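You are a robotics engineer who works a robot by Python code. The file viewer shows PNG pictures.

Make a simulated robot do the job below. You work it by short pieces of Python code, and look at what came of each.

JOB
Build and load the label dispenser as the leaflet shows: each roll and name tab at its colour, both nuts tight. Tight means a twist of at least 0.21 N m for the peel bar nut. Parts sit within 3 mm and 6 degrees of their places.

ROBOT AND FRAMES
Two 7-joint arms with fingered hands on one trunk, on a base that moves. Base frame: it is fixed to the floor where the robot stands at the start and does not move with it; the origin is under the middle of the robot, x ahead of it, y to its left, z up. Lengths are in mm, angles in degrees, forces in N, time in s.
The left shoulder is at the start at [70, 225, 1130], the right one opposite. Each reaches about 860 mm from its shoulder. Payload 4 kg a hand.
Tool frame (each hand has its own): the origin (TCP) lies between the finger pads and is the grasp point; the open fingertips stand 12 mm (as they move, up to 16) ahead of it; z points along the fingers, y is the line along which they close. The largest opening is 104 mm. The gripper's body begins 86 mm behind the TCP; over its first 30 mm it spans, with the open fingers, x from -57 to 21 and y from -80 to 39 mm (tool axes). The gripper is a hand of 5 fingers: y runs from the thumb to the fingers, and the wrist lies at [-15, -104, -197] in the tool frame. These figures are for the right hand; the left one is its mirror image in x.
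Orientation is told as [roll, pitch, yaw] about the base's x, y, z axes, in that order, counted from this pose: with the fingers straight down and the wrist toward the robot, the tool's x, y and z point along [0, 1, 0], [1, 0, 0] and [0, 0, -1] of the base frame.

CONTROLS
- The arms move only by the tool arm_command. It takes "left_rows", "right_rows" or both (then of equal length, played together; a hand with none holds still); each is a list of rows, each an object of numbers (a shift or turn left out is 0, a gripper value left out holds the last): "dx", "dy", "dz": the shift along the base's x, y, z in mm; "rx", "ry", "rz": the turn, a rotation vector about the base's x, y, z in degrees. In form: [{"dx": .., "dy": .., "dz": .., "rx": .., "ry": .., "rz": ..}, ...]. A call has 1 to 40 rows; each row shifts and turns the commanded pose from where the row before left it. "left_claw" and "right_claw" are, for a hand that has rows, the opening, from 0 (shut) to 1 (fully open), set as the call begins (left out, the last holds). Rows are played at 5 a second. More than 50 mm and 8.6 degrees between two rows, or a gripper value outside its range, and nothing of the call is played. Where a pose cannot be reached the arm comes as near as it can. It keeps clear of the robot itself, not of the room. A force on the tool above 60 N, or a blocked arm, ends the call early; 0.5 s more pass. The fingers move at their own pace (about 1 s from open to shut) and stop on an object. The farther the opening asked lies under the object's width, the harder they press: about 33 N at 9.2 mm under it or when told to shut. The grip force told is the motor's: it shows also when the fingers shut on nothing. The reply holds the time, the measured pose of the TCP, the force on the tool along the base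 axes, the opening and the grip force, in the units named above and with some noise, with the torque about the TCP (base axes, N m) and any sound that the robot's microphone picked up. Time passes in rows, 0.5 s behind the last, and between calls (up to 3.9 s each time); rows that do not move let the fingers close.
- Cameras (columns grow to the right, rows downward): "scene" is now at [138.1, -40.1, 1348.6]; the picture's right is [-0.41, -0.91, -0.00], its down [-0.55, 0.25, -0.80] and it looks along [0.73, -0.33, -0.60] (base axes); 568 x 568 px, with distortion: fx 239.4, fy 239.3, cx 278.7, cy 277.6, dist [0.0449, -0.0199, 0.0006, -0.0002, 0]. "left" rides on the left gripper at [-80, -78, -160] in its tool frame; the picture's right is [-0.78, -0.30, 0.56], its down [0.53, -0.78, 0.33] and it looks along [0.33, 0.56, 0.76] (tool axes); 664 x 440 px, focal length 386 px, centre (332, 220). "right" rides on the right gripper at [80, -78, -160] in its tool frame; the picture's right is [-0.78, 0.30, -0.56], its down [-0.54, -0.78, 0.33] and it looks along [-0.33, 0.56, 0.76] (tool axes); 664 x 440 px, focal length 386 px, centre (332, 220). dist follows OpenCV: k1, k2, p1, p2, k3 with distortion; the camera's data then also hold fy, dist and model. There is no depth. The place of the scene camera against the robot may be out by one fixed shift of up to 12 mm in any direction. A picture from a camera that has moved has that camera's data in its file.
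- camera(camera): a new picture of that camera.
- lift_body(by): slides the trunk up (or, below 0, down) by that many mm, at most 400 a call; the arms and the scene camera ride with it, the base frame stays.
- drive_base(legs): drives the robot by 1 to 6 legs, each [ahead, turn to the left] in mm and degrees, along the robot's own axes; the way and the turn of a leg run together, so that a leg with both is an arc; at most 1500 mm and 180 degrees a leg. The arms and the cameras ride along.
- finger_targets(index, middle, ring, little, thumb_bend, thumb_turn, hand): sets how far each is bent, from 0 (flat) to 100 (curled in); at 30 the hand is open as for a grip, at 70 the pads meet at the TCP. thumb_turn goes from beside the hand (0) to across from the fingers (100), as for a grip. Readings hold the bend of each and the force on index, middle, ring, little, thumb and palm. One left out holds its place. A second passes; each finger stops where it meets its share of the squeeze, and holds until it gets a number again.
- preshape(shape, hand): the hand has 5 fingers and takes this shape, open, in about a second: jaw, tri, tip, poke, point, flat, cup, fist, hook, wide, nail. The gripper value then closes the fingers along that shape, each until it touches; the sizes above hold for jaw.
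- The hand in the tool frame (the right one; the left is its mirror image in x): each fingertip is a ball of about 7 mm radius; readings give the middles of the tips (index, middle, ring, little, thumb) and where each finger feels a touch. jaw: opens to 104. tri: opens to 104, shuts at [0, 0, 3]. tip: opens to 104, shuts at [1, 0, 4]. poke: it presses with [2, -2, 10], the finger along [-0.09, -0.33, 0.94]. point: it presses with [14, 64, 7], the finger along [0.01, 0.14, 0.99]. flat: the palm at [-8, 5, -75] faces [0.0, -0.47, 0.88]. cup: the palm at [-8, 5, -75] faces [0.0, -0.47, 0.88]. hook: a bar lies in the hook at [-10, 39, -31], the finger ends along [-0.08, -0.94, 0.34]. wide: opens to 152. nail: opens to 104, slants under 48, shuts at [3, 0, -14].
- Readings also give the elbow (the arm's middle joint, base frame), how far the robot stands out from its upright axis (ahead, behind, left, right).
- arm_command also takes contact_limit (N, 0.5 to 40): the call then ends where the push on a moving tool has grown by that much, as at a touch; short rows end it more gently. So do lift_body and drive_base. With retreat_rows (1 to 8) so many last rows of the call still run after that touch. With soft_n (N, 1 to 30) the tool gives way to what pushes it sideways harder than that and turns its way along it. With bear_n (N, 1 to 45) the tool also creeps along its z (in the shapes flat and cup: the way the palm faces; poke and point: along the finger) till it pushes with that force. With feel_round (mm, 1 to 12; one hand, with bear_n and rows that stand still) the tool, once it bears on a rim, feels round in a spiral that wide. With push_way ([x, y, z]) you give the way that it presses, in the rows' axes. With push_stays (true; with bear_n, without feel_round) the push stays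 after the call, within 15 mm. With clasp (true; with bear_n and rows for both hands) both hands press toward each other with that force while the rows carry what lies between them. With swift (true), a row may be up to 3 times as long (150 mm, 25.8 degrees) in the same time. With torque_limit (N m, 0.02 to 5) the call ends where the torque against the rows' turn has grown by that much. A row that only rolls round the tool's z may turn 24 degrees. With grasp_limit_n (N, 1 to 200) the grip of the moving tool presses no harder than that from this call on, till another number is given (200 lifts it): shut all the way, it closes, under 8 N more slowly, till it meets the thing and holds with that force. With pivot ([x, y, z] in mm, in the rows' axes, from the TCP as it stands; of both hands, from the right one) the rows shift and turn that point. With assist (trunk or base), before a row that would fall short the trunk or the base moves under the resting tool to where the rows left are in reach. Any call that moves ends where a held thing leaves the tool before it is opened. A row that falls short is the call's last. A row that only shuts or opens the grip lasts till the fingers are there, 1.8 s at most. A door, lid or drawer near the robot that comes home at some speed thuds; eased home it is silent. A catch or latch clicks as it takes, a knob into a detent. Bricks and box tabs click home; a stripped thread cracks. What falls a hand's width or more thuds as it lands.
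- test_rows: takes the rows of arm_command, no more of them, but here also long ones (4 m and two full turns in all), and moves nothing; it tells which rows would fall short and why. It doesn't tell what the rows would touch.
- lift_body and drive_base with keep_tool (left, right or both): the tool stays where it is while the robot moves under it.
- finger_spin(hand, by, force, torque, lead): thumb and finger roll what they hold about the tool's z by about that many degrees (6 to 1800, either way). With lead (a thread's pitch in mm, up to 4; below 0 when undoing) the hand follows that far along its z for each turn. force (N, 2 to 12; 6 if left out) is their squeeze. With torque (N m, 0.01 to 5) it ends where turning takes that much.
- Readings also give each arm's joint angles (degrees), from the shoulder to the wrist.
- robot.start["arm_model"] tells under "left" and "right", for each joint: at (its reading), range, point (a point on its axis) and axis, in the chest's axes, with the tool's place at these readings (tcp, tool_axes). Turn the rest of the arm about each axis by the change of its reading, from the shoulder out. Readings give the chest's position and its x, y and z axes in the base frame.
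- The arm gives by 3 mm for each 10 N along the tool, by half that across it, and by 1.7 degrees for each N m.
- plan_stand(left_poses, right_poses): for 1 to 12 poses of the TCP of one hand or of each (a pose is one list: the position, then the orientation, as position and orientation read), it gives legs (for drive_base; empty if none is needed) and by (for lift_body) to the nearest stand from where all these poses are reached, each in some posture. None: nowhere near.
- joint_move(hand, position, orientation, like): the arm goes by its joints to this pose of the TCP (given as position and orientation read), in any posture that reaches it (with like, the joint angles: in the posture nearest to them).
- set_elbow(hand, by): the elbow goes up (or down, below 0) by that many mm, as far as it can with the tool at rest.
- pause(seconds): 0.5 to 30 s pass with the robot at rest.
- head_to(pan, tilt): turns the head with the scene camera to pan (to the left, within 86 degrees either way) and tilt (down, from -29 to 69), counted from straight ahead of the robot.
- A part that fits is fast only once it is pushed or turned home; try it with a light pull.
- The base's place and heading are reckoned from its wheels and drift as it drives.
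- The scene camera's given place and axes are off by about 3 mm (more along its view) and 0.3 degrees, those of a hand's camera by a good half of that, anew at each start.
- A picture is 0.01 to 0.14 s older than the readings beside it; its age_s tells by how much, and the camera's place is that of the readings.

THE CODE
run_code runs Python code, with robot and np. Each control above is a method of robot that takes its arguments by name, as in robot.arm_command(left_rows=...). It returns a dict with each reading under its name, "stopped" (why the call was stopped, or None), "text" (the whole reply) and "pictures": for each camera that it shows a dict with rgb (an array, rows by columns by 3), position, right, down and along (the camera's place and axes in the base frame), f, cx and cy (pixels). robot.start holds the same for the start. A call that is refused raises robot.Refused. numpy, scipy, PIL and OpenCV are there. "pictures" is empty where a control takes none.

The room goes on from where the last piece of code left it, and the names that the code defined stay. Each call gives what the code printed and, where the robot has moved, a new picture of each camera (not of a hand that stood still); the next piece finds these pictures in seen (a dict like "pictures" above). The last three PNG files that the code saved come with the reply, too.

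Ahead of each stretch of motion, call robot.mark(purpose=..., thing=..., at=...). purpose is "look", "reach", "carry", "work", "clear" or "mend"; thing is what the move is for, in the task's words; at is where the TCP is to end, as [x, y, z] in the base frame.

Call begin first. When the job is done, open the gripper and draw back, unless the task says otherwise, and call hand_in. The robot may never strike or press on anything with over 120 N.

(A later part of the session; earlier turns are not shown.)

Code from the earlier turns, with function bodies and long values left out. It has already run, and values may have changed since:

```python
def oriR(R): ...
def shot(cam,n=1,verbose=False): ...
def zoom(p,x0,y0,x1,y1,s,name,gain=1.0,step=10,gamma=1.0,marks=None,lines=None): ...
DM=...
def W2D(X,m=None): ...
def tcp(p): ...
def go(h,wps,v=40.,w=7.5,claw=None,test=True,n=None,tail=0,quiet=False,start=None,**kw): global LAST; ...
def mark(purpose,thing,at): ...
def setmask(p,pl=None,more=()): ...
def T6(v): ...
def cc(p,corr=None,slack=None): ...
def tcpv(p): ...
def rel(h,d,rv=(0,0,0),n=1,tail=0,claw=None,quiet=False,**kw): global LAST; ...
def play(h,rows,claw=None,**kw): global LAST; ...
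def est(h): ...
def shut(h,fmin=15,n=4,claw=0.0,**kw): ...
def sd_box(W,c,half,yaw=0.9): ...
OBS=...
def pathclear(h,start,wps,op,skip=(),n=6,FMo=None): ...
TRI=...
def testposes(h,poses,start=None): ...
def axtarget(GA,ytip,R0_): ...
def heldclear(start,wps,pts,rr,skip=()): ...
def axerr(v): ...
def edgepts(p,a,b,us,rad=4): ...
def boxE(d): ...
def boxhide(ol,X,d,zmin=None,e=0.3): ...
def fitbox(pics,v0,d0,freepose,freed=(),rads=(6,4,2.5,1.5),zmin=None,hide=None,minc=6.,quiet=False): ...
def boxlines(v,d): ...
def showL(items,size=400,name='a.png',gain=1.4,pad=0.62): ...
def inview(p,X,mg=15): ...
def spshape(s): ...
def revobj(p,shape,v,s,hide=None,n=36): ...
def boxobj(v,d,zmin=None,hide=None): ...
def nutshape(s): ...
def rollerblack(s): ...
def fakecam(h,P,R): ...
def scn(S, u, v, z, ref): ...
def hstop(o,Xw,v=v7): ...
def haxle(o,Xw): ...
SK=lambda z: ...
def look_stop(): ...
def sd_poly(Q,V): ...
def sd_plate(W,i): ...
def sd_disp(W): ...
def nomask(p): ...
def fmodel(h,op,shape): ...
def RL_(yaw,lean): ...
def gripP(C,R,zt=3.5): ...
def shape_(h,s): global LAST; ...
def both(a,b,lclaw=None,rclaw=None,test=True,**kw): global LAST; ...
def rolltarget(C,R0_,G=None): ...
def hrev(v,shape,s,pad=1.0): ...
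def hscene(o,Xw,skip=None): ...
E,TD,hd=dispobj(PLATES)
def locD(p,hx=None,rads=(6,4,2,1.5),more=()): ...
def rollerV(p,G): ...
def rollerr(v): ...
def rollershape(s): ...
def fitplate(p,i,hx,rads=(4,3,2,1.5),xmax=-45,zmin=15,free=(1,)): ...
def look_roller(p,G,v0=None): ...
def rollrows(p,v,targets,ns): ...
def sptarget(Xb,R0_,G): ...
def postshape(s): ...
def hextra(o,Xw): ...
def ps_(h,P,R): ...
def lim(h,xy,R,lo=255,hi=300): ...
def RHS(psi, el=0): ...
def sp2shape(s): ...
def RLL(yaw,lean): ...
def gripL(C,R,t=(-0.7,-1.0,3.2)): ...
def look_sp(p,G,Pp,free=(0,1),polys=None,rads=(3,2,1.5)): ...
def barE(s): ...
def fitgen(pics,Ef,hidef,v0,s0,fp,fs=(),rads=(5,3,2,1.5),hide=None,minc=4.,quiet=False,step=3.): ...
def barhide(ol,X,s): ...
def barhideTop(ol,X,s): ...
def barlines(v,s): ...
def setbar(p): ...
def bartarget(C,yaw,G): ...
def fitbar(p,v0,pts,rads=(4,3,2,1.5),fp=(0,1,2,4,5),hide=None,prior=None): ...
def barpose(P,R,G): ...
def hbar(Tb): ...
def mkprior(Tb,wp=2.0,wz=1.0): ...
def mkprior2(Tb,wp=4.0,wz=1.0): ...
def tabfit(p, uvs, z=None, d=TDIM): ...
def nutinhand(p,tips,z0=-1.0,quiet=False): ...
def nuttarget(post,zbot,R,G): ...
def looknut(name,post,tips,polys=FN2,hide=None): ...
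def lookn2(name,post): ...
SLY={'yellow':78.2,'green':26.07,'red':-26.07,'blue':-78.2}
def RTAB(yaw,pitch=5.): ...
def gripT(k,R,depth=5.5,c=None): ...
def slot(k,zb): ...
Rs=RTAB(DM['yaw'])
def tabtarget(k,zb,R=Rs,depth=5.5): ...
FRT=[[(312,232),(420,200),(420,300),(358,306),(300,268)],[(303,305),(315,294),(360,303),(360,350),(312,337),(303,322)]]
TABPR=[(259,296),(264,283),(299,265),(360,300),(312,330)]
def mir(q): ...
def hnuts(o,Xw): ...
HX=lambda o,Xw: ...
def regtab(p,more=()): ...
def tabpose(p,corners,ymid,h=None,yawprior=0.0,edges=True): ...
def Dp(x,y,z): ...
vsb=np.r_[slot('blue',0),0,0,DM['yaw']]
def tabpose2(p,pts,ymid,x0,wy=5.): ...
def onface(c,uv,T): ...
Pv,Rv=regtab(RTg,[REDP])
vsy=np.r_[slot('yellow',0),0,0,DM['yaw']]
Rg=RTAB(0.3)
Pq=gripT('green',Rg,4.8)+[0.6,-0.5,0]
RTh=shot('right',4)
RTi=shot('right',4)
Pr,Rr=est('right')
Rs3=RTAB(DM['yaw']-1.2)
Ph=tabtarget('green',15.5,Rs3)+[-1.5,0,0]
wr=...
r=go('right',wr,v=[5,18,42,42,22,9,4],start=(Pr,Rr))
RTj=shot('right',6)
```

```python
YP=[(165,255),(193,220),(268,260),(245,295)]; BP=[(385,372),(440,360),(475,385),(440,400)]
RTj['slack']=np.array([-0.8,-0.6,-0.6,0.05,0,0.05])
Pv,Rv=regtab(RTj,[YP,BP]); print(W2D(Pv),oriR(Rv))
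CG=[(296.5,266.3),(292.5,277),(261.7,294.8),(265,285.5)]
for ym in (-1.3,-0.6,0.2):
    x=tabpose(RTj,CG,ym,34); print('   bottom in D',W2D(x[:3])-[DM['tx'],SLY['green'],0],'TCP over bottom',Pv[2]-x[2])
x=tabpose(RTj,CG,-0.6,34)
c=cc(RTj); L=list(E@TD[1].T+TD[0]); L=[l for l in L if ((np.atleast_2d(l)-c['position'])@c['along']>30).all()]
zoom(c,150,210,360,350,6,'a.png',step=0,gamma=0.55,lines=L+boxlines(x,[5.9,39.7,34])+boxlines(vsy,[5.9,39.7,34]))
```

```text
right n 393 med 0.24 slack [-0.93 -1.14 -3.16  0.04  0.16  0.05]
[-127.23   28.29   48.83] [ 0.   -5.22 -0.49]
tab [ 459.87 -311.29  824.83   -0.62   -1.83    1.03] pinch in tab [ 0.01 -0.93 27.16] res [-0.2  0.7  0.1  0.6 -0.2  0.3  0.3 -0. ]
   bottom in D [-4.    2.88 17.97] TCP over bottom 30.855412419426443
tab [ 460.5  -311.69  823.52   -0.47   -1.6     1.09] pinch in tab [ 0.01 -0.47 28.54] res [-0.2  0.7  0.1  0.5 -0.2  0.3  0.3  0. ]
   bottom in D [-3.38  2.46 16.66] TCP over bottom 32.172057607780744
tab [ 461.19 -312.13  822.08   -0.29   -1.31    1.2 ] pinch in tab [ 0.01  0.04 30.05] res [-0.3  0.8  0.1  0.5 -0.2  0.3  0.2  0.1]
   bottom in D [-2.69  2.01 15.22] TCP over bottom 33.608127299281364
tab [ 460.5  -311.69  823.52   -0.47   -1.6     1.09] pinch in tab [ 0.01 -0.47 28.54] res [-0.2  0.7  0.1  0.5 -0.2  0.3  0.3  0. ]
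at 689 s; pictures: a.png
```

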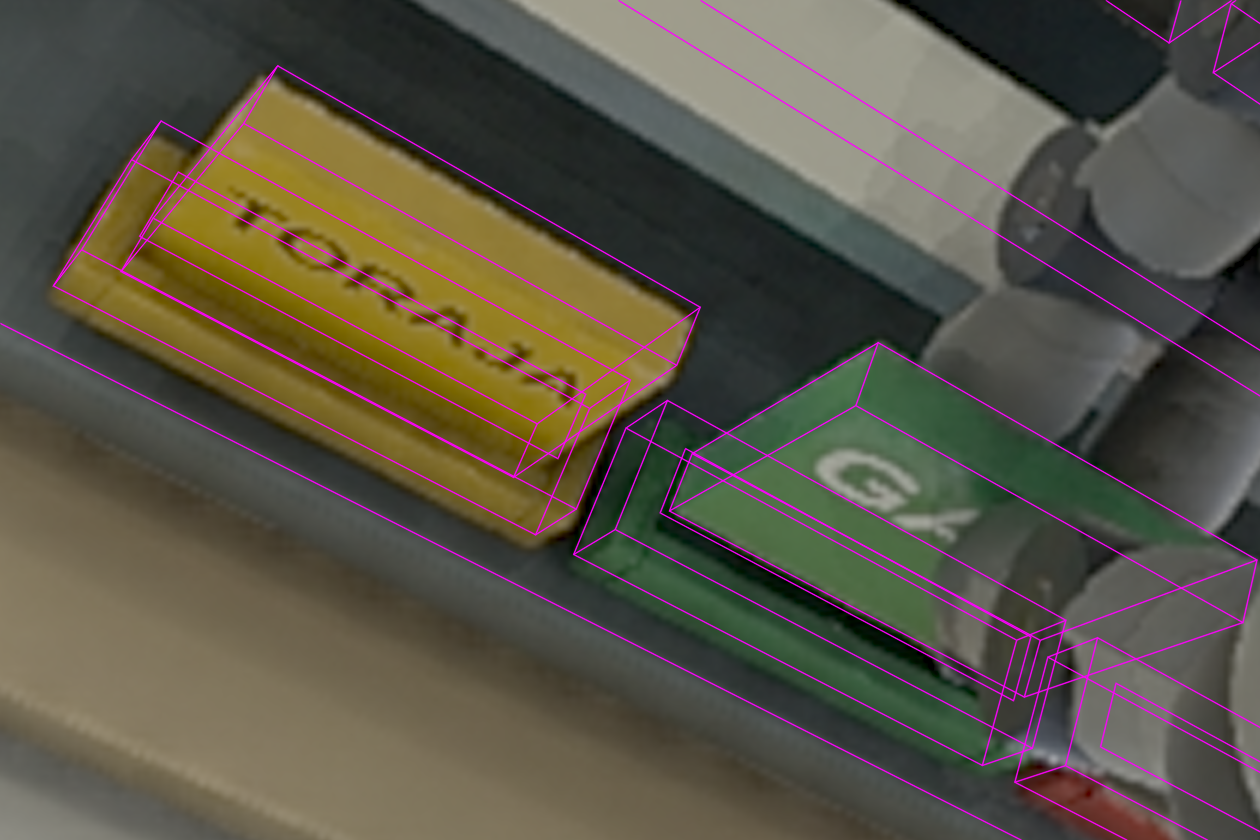

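```python
DT=np.array([5.9,39.7,34.]); SEATED=['yellow','red','blue']
def tabT(k): return T6(np.r_[slot(k,0),0,0,DM['yaw']])
def htabs(o,Xw,skip=None):
    h=np.zeros(len(Xw),bool)
    for k in SEATED:
        if k!=skip:
            T=tabT(k); h|=boxhide((o-T[0])@T[1],(Xw-T[0])@T[1],DT,None,e=-0.7)
    return h
def regfull(p,polys,starts,tabs=True):
    best=None
    more=[]
    if tabs:
        for k in SEATED:
            T=tabT(k); more.append((boxE(DT),T,(lambda T,k:(lambda o,Xw,X:boxhide((o-T[0])@T[1],X,DT,None)|(X[:,2]<11)|htabs(o,Xw,k)))(T,k)))
    setmask(p,TRI,polys)
    for s0 in starts:
        p['slack']=np.array(s0,float); locD(p,lambda o,Xw:HX(o,Xw)|htabs(o,Xw),rads=(4,3,2,1.5),more=more); print('    ',W2D(tcpv(p)[0]))
regfull(RTj,FRT+[TABPR],[[-0.93,-1.14,-3.16,0.04,0.16,0.05],[0,0,0,0,0,0],[-1,-1.5,0,0.05,0.1,0]])
c=cc(RTj); zoom(c,40,20,500,440,2.6,'b.png',step=0,gamma=0.6,lines=L+boxlines(vsy,DT)+boxlines(vsb,DT))
zoom(c,150,210,360,350,6,'a.png',step=0,gamma=0.55,lines=L+boxlines(vsy,DT))
```

```text
right n 468 med 0.29 slack [-0.07 -2.48 -2.28 -0.05  0.04  0.02]
     [-125.84   28.17   48.93]
right n 466 med 0.29 slack [-0.09 -2.48 -2.29 -0.05  0.05  0.01]
     [-125.84   28.17   48.94]
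right n 469 med 0.29 slack [-0.05 -2.51 -2.3  -0.06  0.04  0.02]
     [-125.85   28.18   48.96]
at 689 s; pictures: b.png, a.png
```

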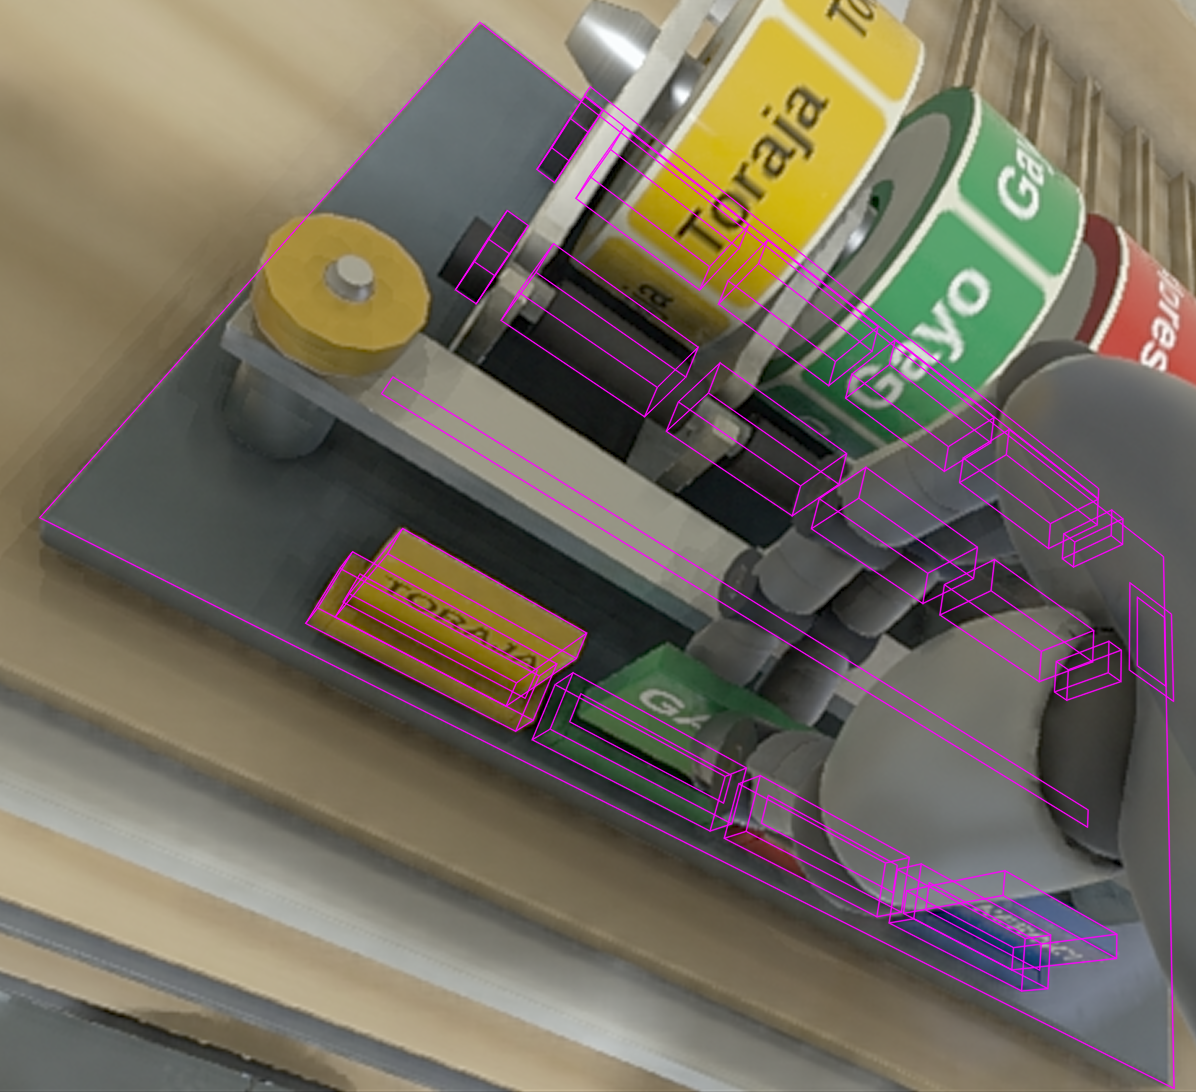

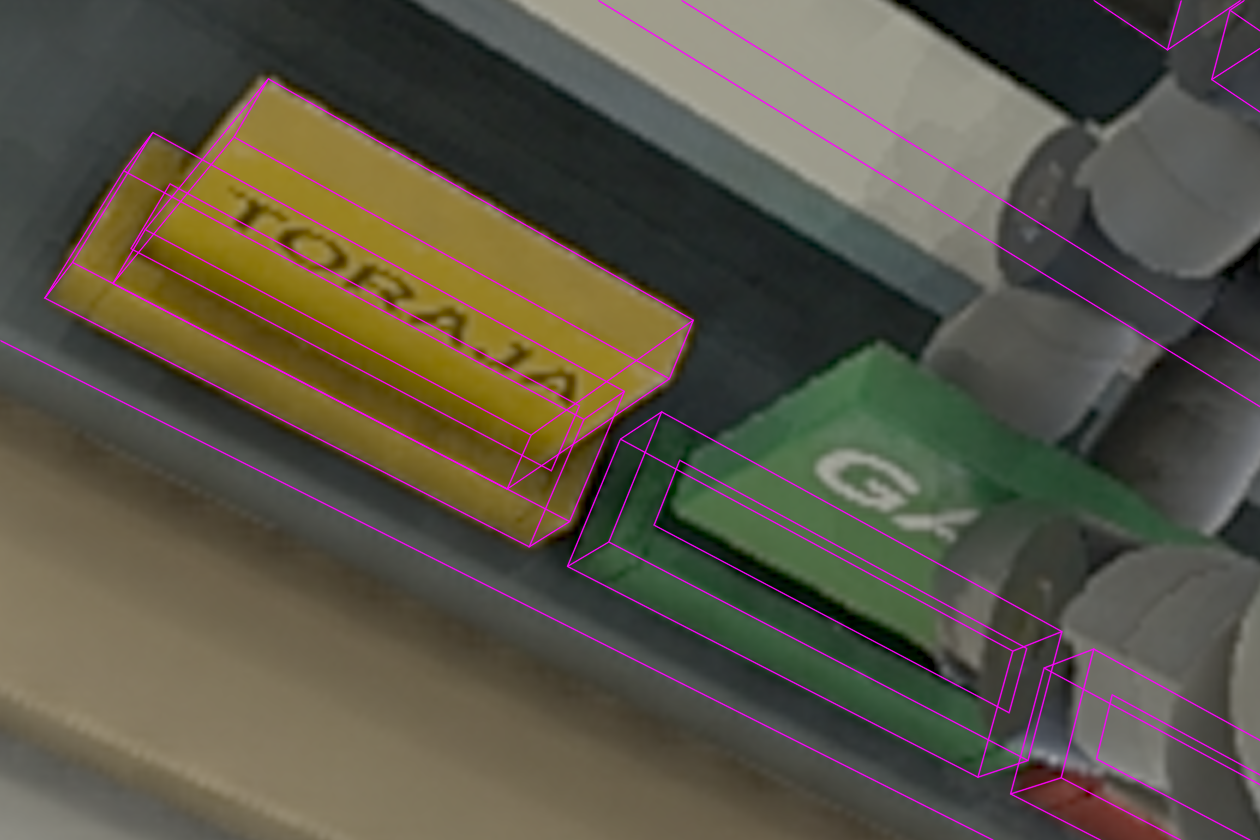

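```python
r=play('right',[{'dx':0.9,'dy':-1.1,'dz':-2.2},{'dx':0.7,'dy':-0.9,'dz':-1.8}],contact_limit=1.5)
RTk=shot('right',6)
regfull(RTk,FRT+[TABPR],[[0,-1,-1,0,0,0]]); Pv,Rv=tcpv(RTk); print(tcp(RTk)[0],Pv,oriR(Rv))
setmask(RTk,TRI,FRT)
x=tabpose(RTk,CG,-0.6,34); print('   bottom in D',W2D(x[:3])-[DM['tx'],SLY['green'],0],'TCP over bottom',Pv[2]-x[2])
c=cc(RTk); zoom(c,235,250,335,345,12,'a.png',step=5,gamma=0.55,lines=L+boxlines(x,DT)); zoom(c,235,250,335,345,12,'b.png',step=5,gamma=0.55)
```

```text
t=689.4 stopped=None base=[111.3, -342.1, 9.4] chest=[113.6, -343.0, 1279.6]
 right: P=[464.8, -314.9, 850.5] o=[0.3, -5.1, -0.4] F=[-0.1, 0.1, -0.1] M=[0.01, 0.02, 0.0] w=4.2 gf=10.0 ff=[4.5, 4.2, 0.0, 0.0, 8.7, 0.0] q=[-1.5, 11.8, -56.4, 120.2, -32.9, -90.7, 61.3]
   right_touch : [[7.9, 4.0, 3.2], [-8.9, 4.0, 3.2], None, None, [0.4, -2.5, 3.5]]
right n 478 med 0.26 slack [ 0.42 -0.99 -2.37 -0.06 -0.03 -0.02]
     [-124.07   25.78   44.61]
[ 464.01 -315.37  849.25] [ 463.18 -314.4   851.47] [ 0.12 -5.02 -0.48]
tab [ 463.61 -314.05  819.44   -0.36   -1.47    1.33] pinch in tab [ 0.01 -0.51 28.4 ] res [-0.2  0.7  0.1  0.6 -0.2  0.3  0.3 -0. ]
   bottom in D [-0.3   0.05 12.58] TCP over bottom 32.02867934799542
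at 689 s; pictures: scene, right, a.png, b.png
```

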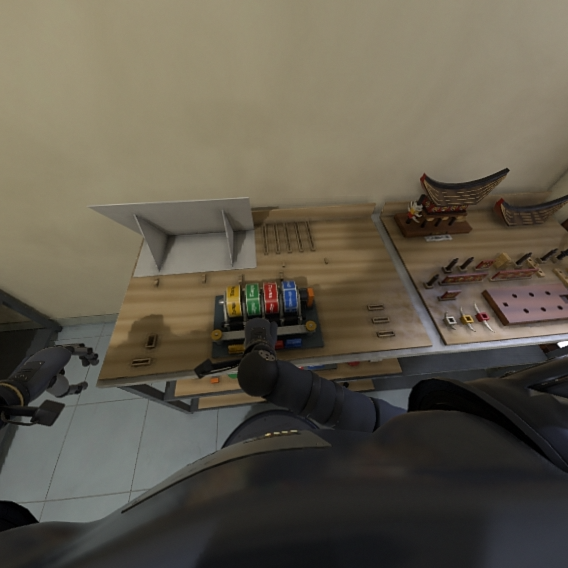

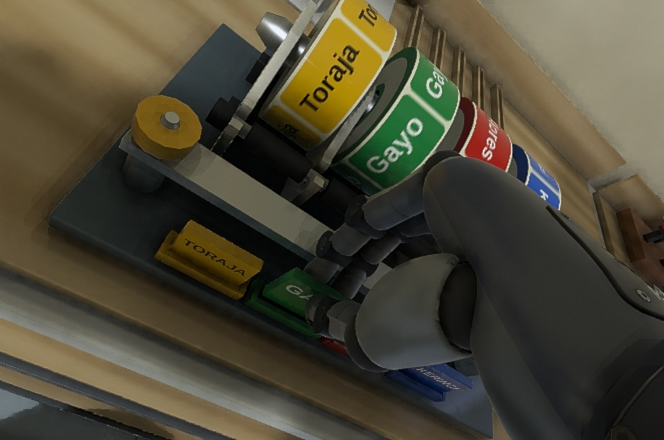

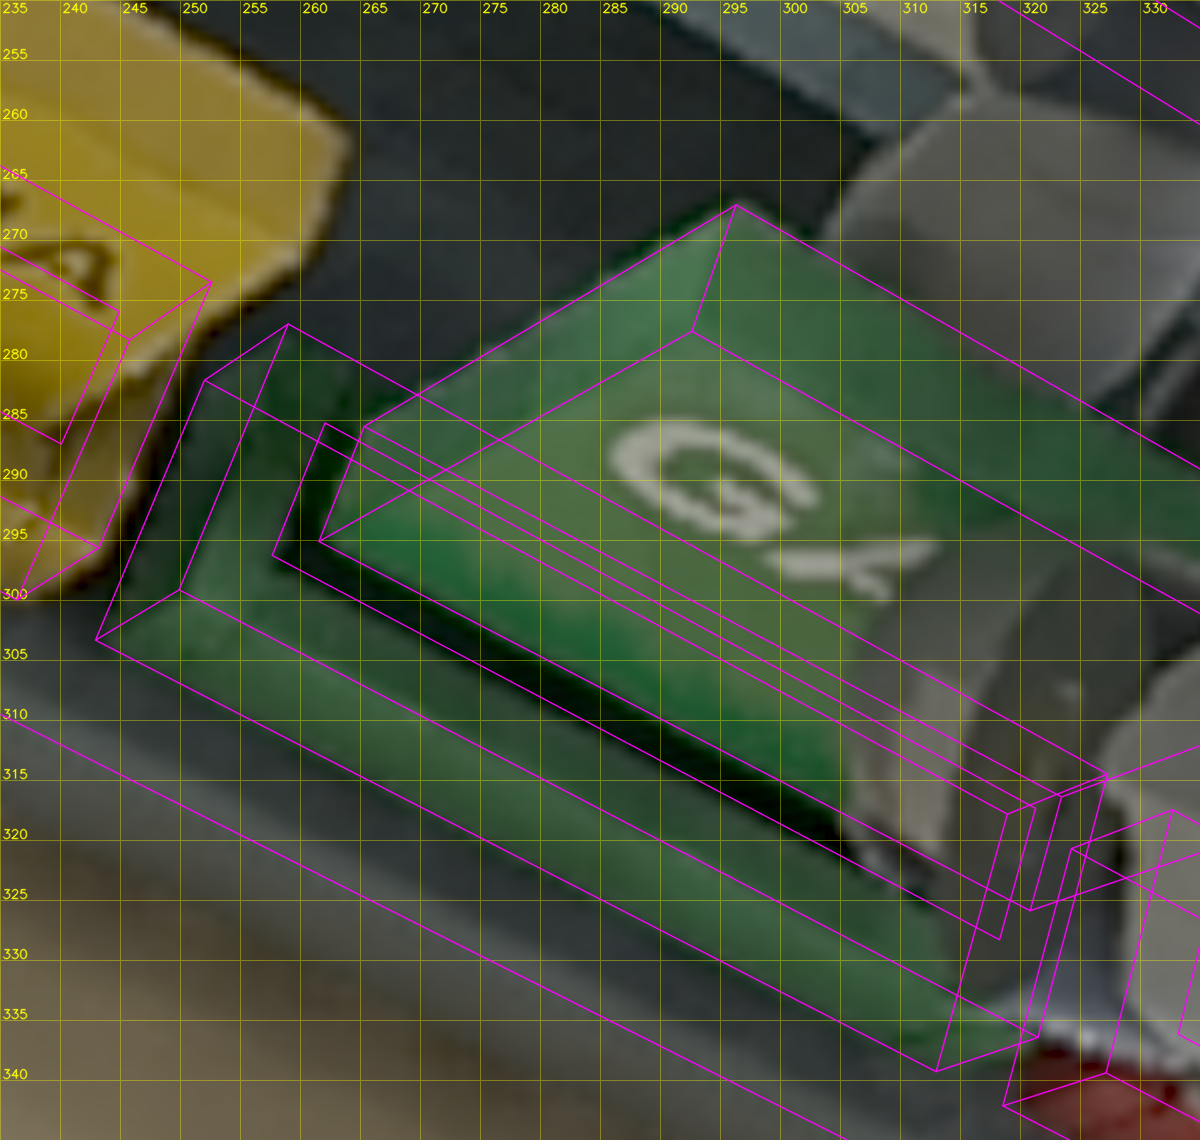

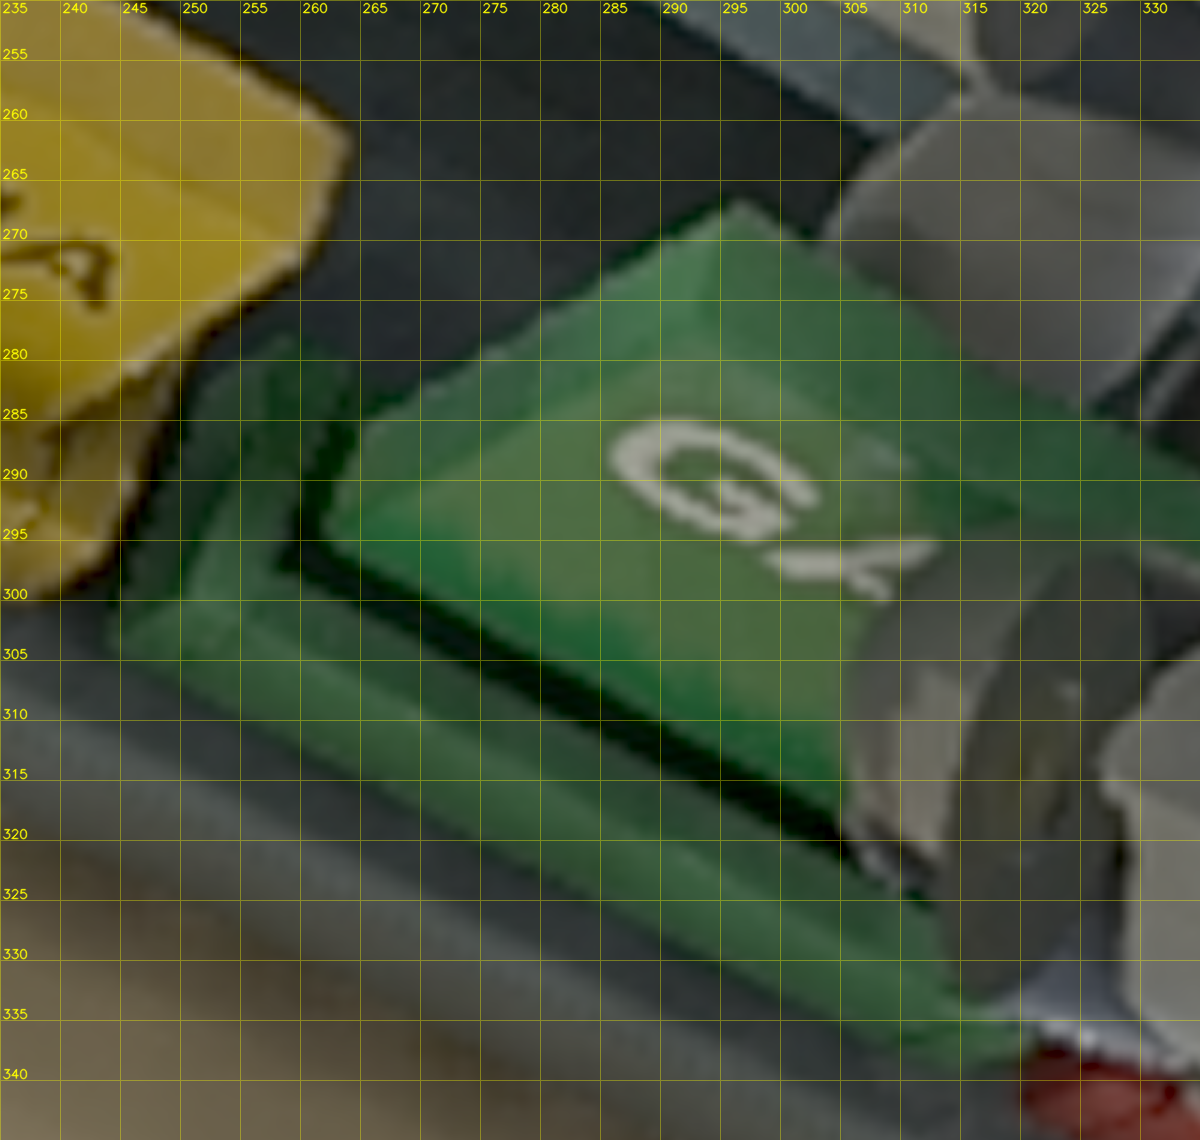

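```python
r=play('right',[{'dz':-1.2,'rz':-0.2}]+[{'dz':-1.2}]*5,contact_limit=1.5)
RTl=shot('right',6)
regfull(RTl,FRT+[TABPR],[[0,-1,-1,0,0,0]]); Pv,Rv=tcpv(RTl); print(tcp(RTl)[0],Pv,oriR(Rv))
c=cc(RTl); zoom(c,235,250,335,345,12,'a.png',step=5,gamma=0.55,lines=L); zoom(c,235,250,335,345,12,'b.png',step=5,gamma=0.55)
```

```text
t=690.8 stopped=None base=[111.3, -342.1, 9.4] chest=[113.5, -343.0, 1279.6]
 right: P=[464.4, -315.1, 843.6] o=[0.2, -5.1, -0.4] F=[0.7, -0.5, 0.6] M=[-0.05, -0.05, 0.01] w=3.7 gf=10.0 ff=[4.2, 3.9, 0.1, 0.1, 8.2, 0.0] q=[-1.7, 12.0, -56.3, 119.3, -32.9, -89.6, 61.9]
   right_touch : [[8.2, 4.6, 3.2], [-8.8, 3.8, 2.6], None, None, [-0.4, -1.7, 2.8]]
right n 457 med 0.25 slack [-0.72 -1.22 -1.88 -0.13 -0.05 -0.04]
     [-123.9    25.26   38.35]
[ 464.2  -316.67  844.01] [ 463.36 -314.92  845.22] [ 0.11 -4.99 -0.45]
at 691 s; pictures: scene, right, a.png, b.png
```

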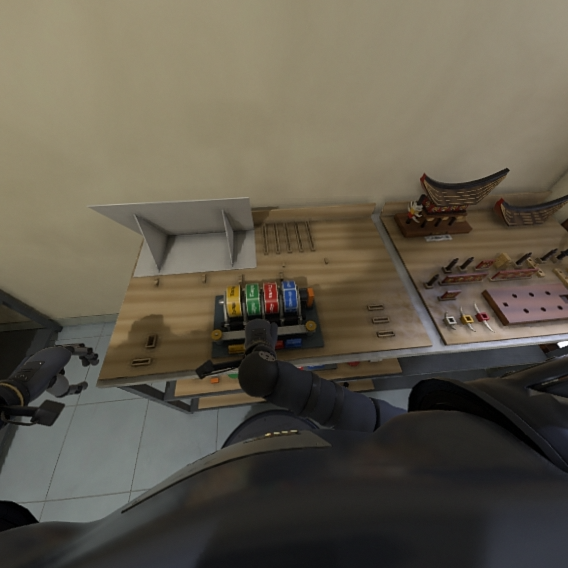

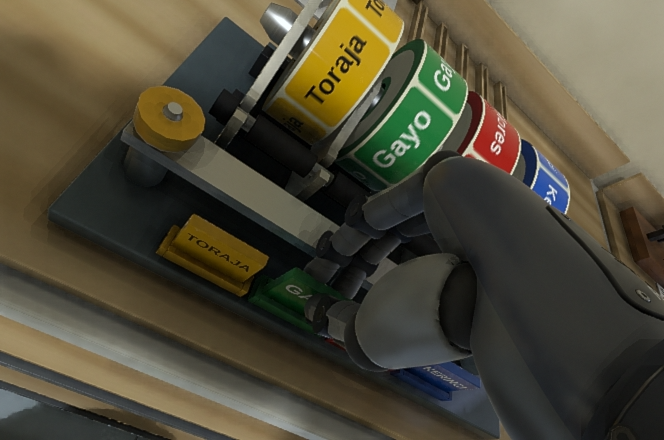

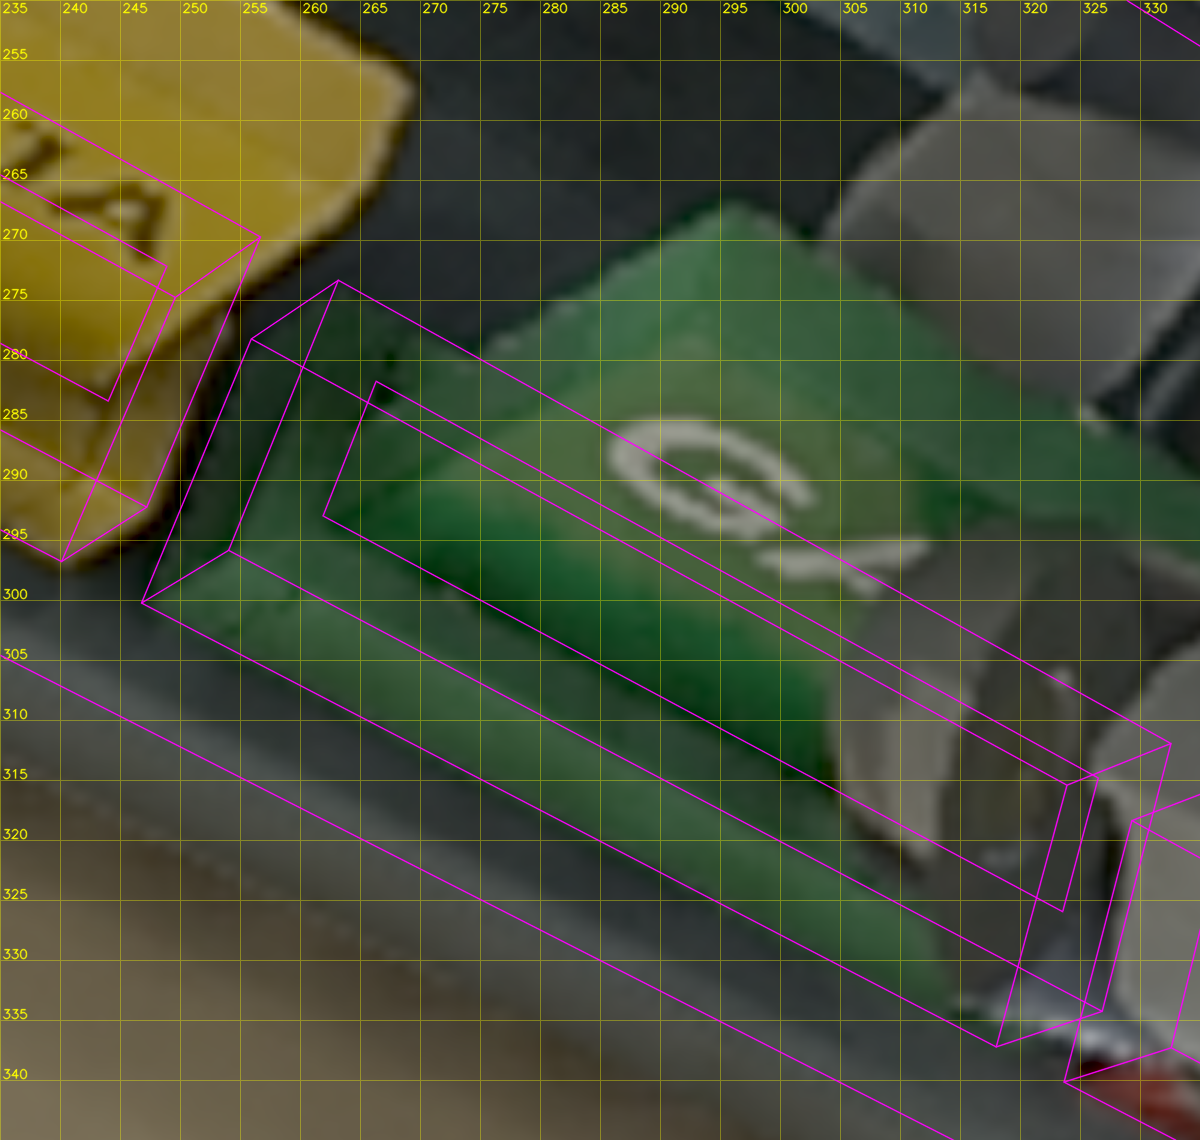

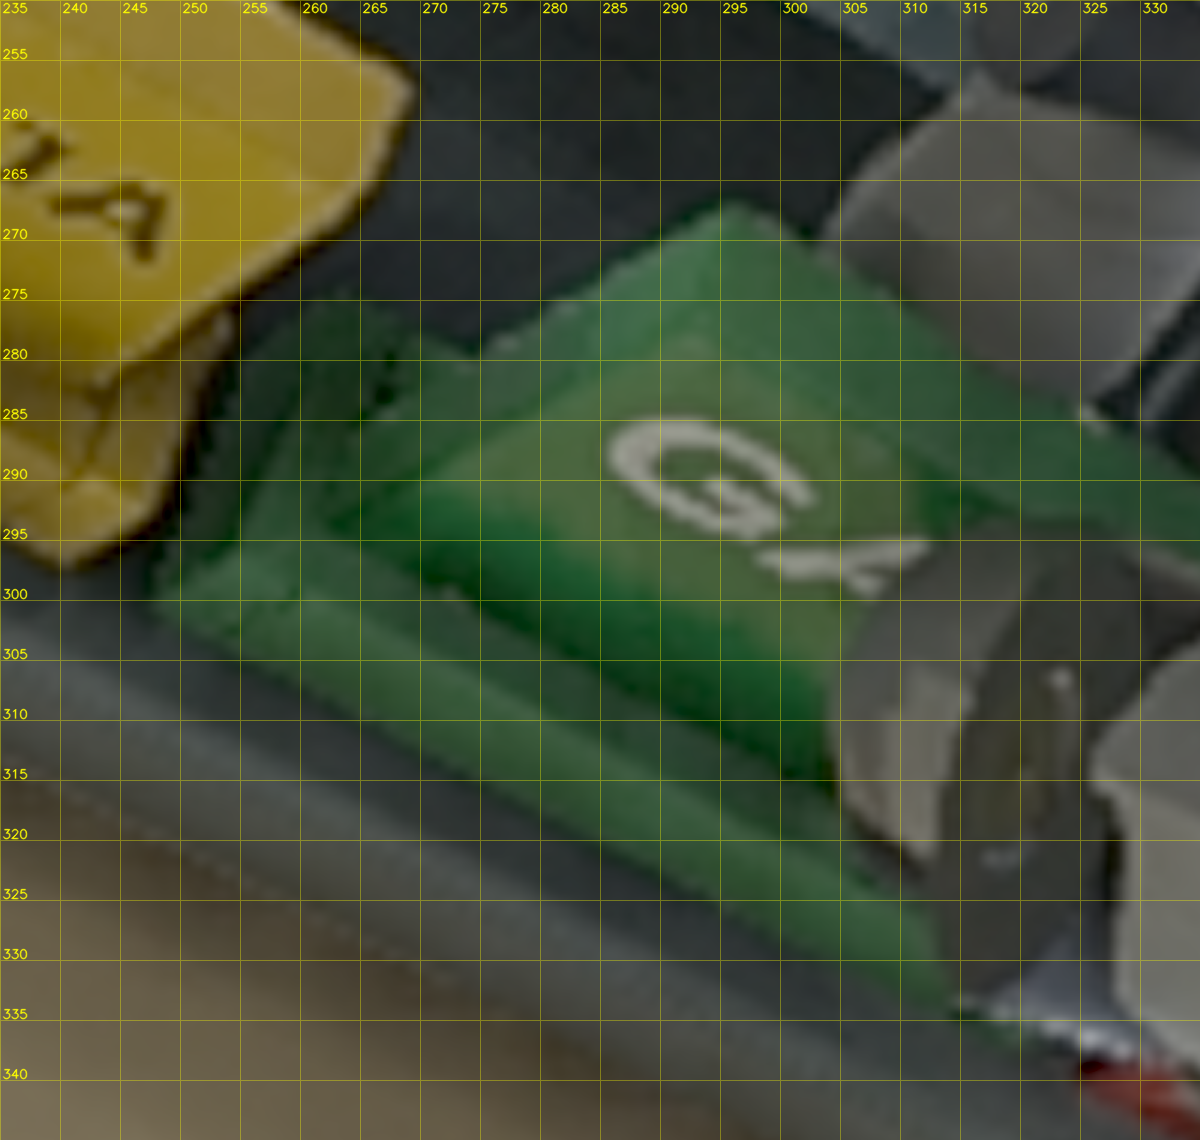

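```python
mark('clear','green name tab',Pv+[0,0,20])
r=play('right',[{'dx':0.0}]*3,claw=0.09)
RTm=shot('right',6); SEATED=['yellow','red','blue']
regfull(RTm,FRT+[TABPR,[(300,250),(360,250),(360,300),(300,300)]],[list(RTl['slack'])]); Pv,Rv=tcpv(RTm)
vsg=np.r_[slot('green',0),0,0,DM['yaw']]
c=cc(RTm); zoom(c,235,240,365,345,9,'a.png',step=10,gamma=0.55,lines=boxlines(vsg,DT))
```

```text
t=692.2 stopped=None base=[111.3, -342.1, 9.4] chest=[113.5, -342.9, 1279.6]
 right: P=[464.4, -316.2, 842.6] o=[0.2, -5.1, -0.4] F=[0.0, -0.5, 0.9] M=[0.02, 0.0, -0.01] w=8.2 gf=0.0 ff=[0.0, 0.7, 0.0, 0.0, 0.0, 0.0] q=[-1.8, 12.1, -56.4, 119.2, -33.0, -89.5, 62.0]
   left_mean force : [-0.01, 0.24, 0.08]
   right_mean force : [0.0, -0.33, 0.61]
   right_touch : [None, [-7.7, 21.9, 2.5], None, None, None]
right n 451 med 0.28 slack [-0.28 -1.62 -1.86 -0.03 -0.03 -0.02]
     [-124.05   25.43   37.22]
at 692 s; pictures: scene, right, a.png
```

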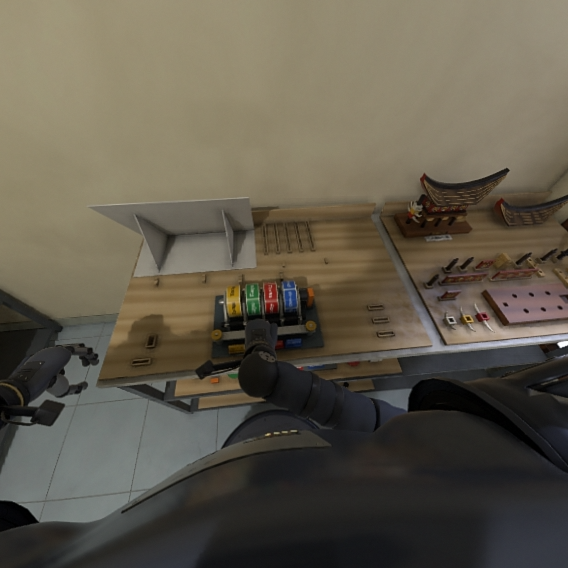

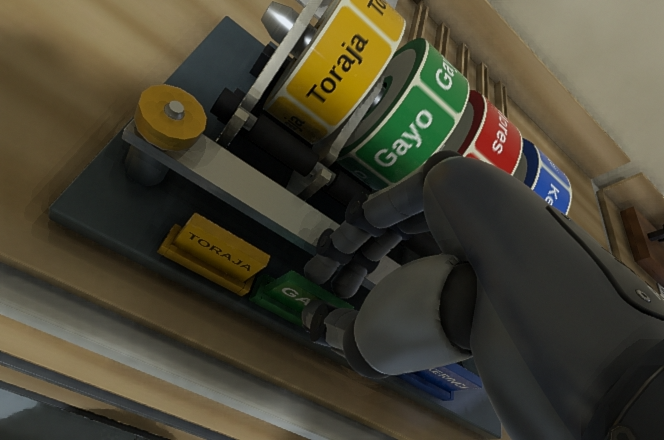

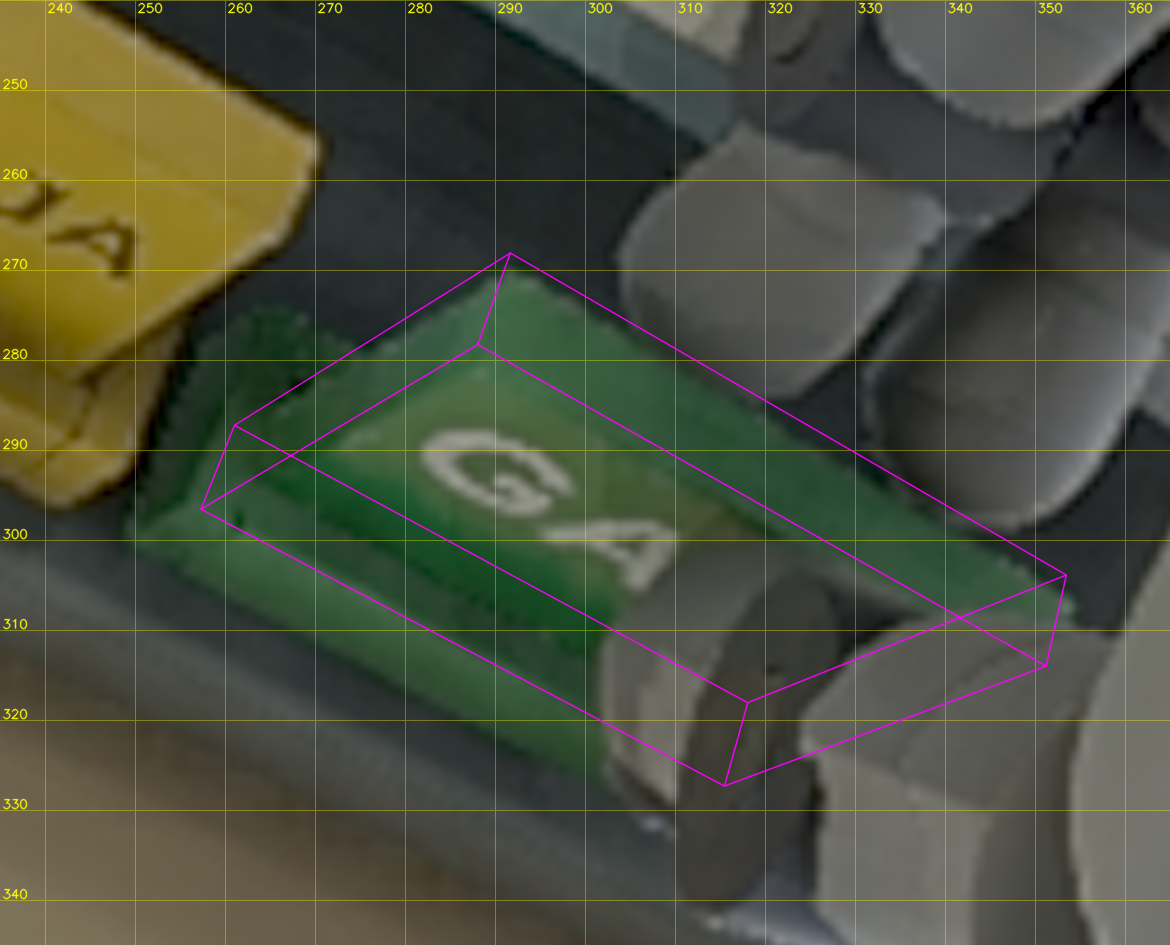

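```python
OBS['tgreen']=lambda W:sd_box(W,slot('green',17),(3,20,17)); SEATED=['yellow','green','red','blue']
mark('clear','green name tab',(420,-620,925))
r=play('right',[{'dz':3.0,'dx':0.3},{'dz':6.0},{'dz':9.0,'dx':-1.0}])
Pr=Pv+[-0.7,0,18]
wr=[(Pr+[-10,-25,20],Rv),(np.array([440,-465,905.]),Rs)]
print(pathclear('right',(Pr,Rv),wr,60,FMo=fmodel('right',60,'tri')))
r=go('right',wr,v=[20,35],claw=0.5,start=(Pr,Rv))
RF1=shot('right',8); S30=shot('scene',6)
zoom(RF1,0,60,460,400,3,'a.png',step=0,gamma=0.7); zoom(S30,200,275,340,370,9,'b.png',step=0,gamma=0.7)
```

```text
t=693.3 stopped=None base=[111.3, -342.1, 9.4] chest=[113.5, -342.9, 1279.6]
 right: P=[462.6, -315.3, 860.9] o=[0.3, -5.1, -0.4] F=[-0.4, 0.6, 0.1] M=[-0.02, 0.01, 0.02] w=10.4 gf=0.0 ff=[0.0, 0.1, 0.0, 0.1, 0.0, 0.0] q=[-1.4, 11.2, -56.2, 121.9, -33.1, -92.3, 59.9]
(11.1, 'pl2', 6, 0, np.float64(0.17))
right hand would fall short: row 6 (row 6: joint 4 at its end (1 is at the shoulder); short by 18.0 mm and 0.0 degrees; the last pose is in reach with the trunk moved by 50.0 mm; with assist the robot looks for a place from which the rows are in reach)
right fingertips at the last pose, as now bent (base frame): [[453.0, -457.0, 902.0], [452.0, -474.0, 902.0], [430.0, -491.0, 962.0], [428.0, -503.0, 967.0], [429.0, -466.0, 900.0]]
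Traceback (most recent call last):
  File "code299", line 7, in <module>
    r=go('right',wr,v=[20,35],claw=0.5,start=(Pr,Rv))
  File "code35", line 27, in go
    if not t['text'].startswith('every'): print(t['text']); raise RuntimeError('rows fall short')
                                                            ^^^^^^^^^^^^^^^^^^^^^^^^^^^^^^^^^^^^^
RuntimeError: rows fall short
at 693 s; pictures: scene, right
```

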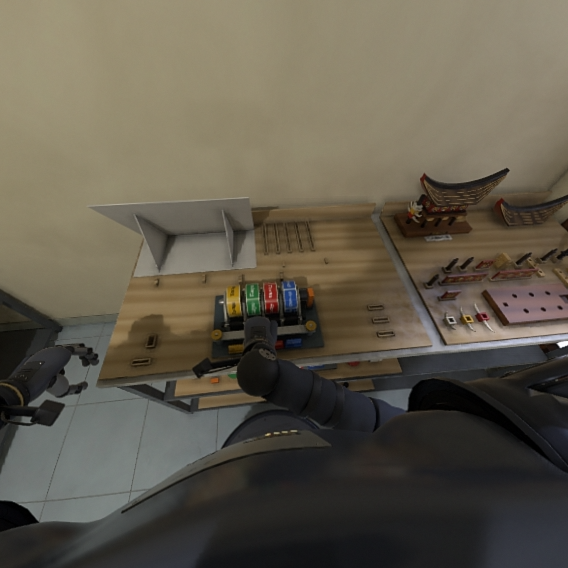

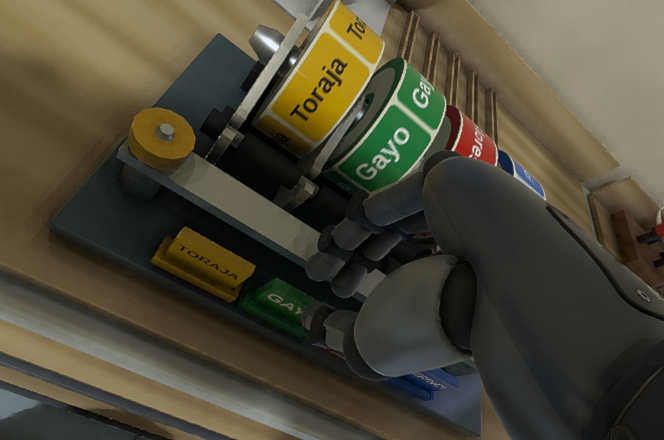

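```python
R0y=RTAB(1,0)
wr=[(Pr+[-6,-25,18],Rv),(np.array([458,-500,888.]),R0y)]
fin=(np.array([470,-680,915.]),R0y)
print(pathclear('right',(Pr,Rv),wr+[fin],45,FMo=fmodel('right',45,'tri')), testposes('right',wr+[fin]))
mark('clear','green name tab',fin[0])
r=go('right',wr,v=[20,38],claw=0.4,start=(Pr,Rv))
RF1=shot('right',8); S30=shot('scene',6)
zoom(RF1,0,20,460,360,3,'a.png',step=0,gamma=0.7); zoom(S30,200,275,340,370,9,'b.png',step=0,gamma=0.7)
```

```text
(13.9, 'bar', 6, 0, np.float64(0.17)) right hand would fall short: row 3 (row 3: joint 4 at its end (1 is at the shoulder); short by 160.0 mm and 0.0 degrees; another posture of the arm reaches the last pose; with assist the robot looks for a place from which the rows are in reach)
t=695.2 stopped=None base=[111.3, -342.1, 9.4] chest=[113.3, -343.4, 1279.8]
 right: P=[458.0, -499.4, 887.8] o=[0.2, -0.3, 0.8] F=[-0.4, 1.1, 0.1] M=[-0.01, 0.02, 0.02] w=41.9 gf=0.1 ff=[0.0, 0.0, 0.1, 0.0, 0.0, 0.0] q=[-15.1, 45.7, -32.9, 143.1, -6.2, -82.7, 61.7]
  true [ 457.92 -501.34  887.7 ] [ 0.05 -0.27  0.78] err [-0.08 -1.34 -0.3 ]
at 695 s; pictures: scene, right, a.png, b.png
```

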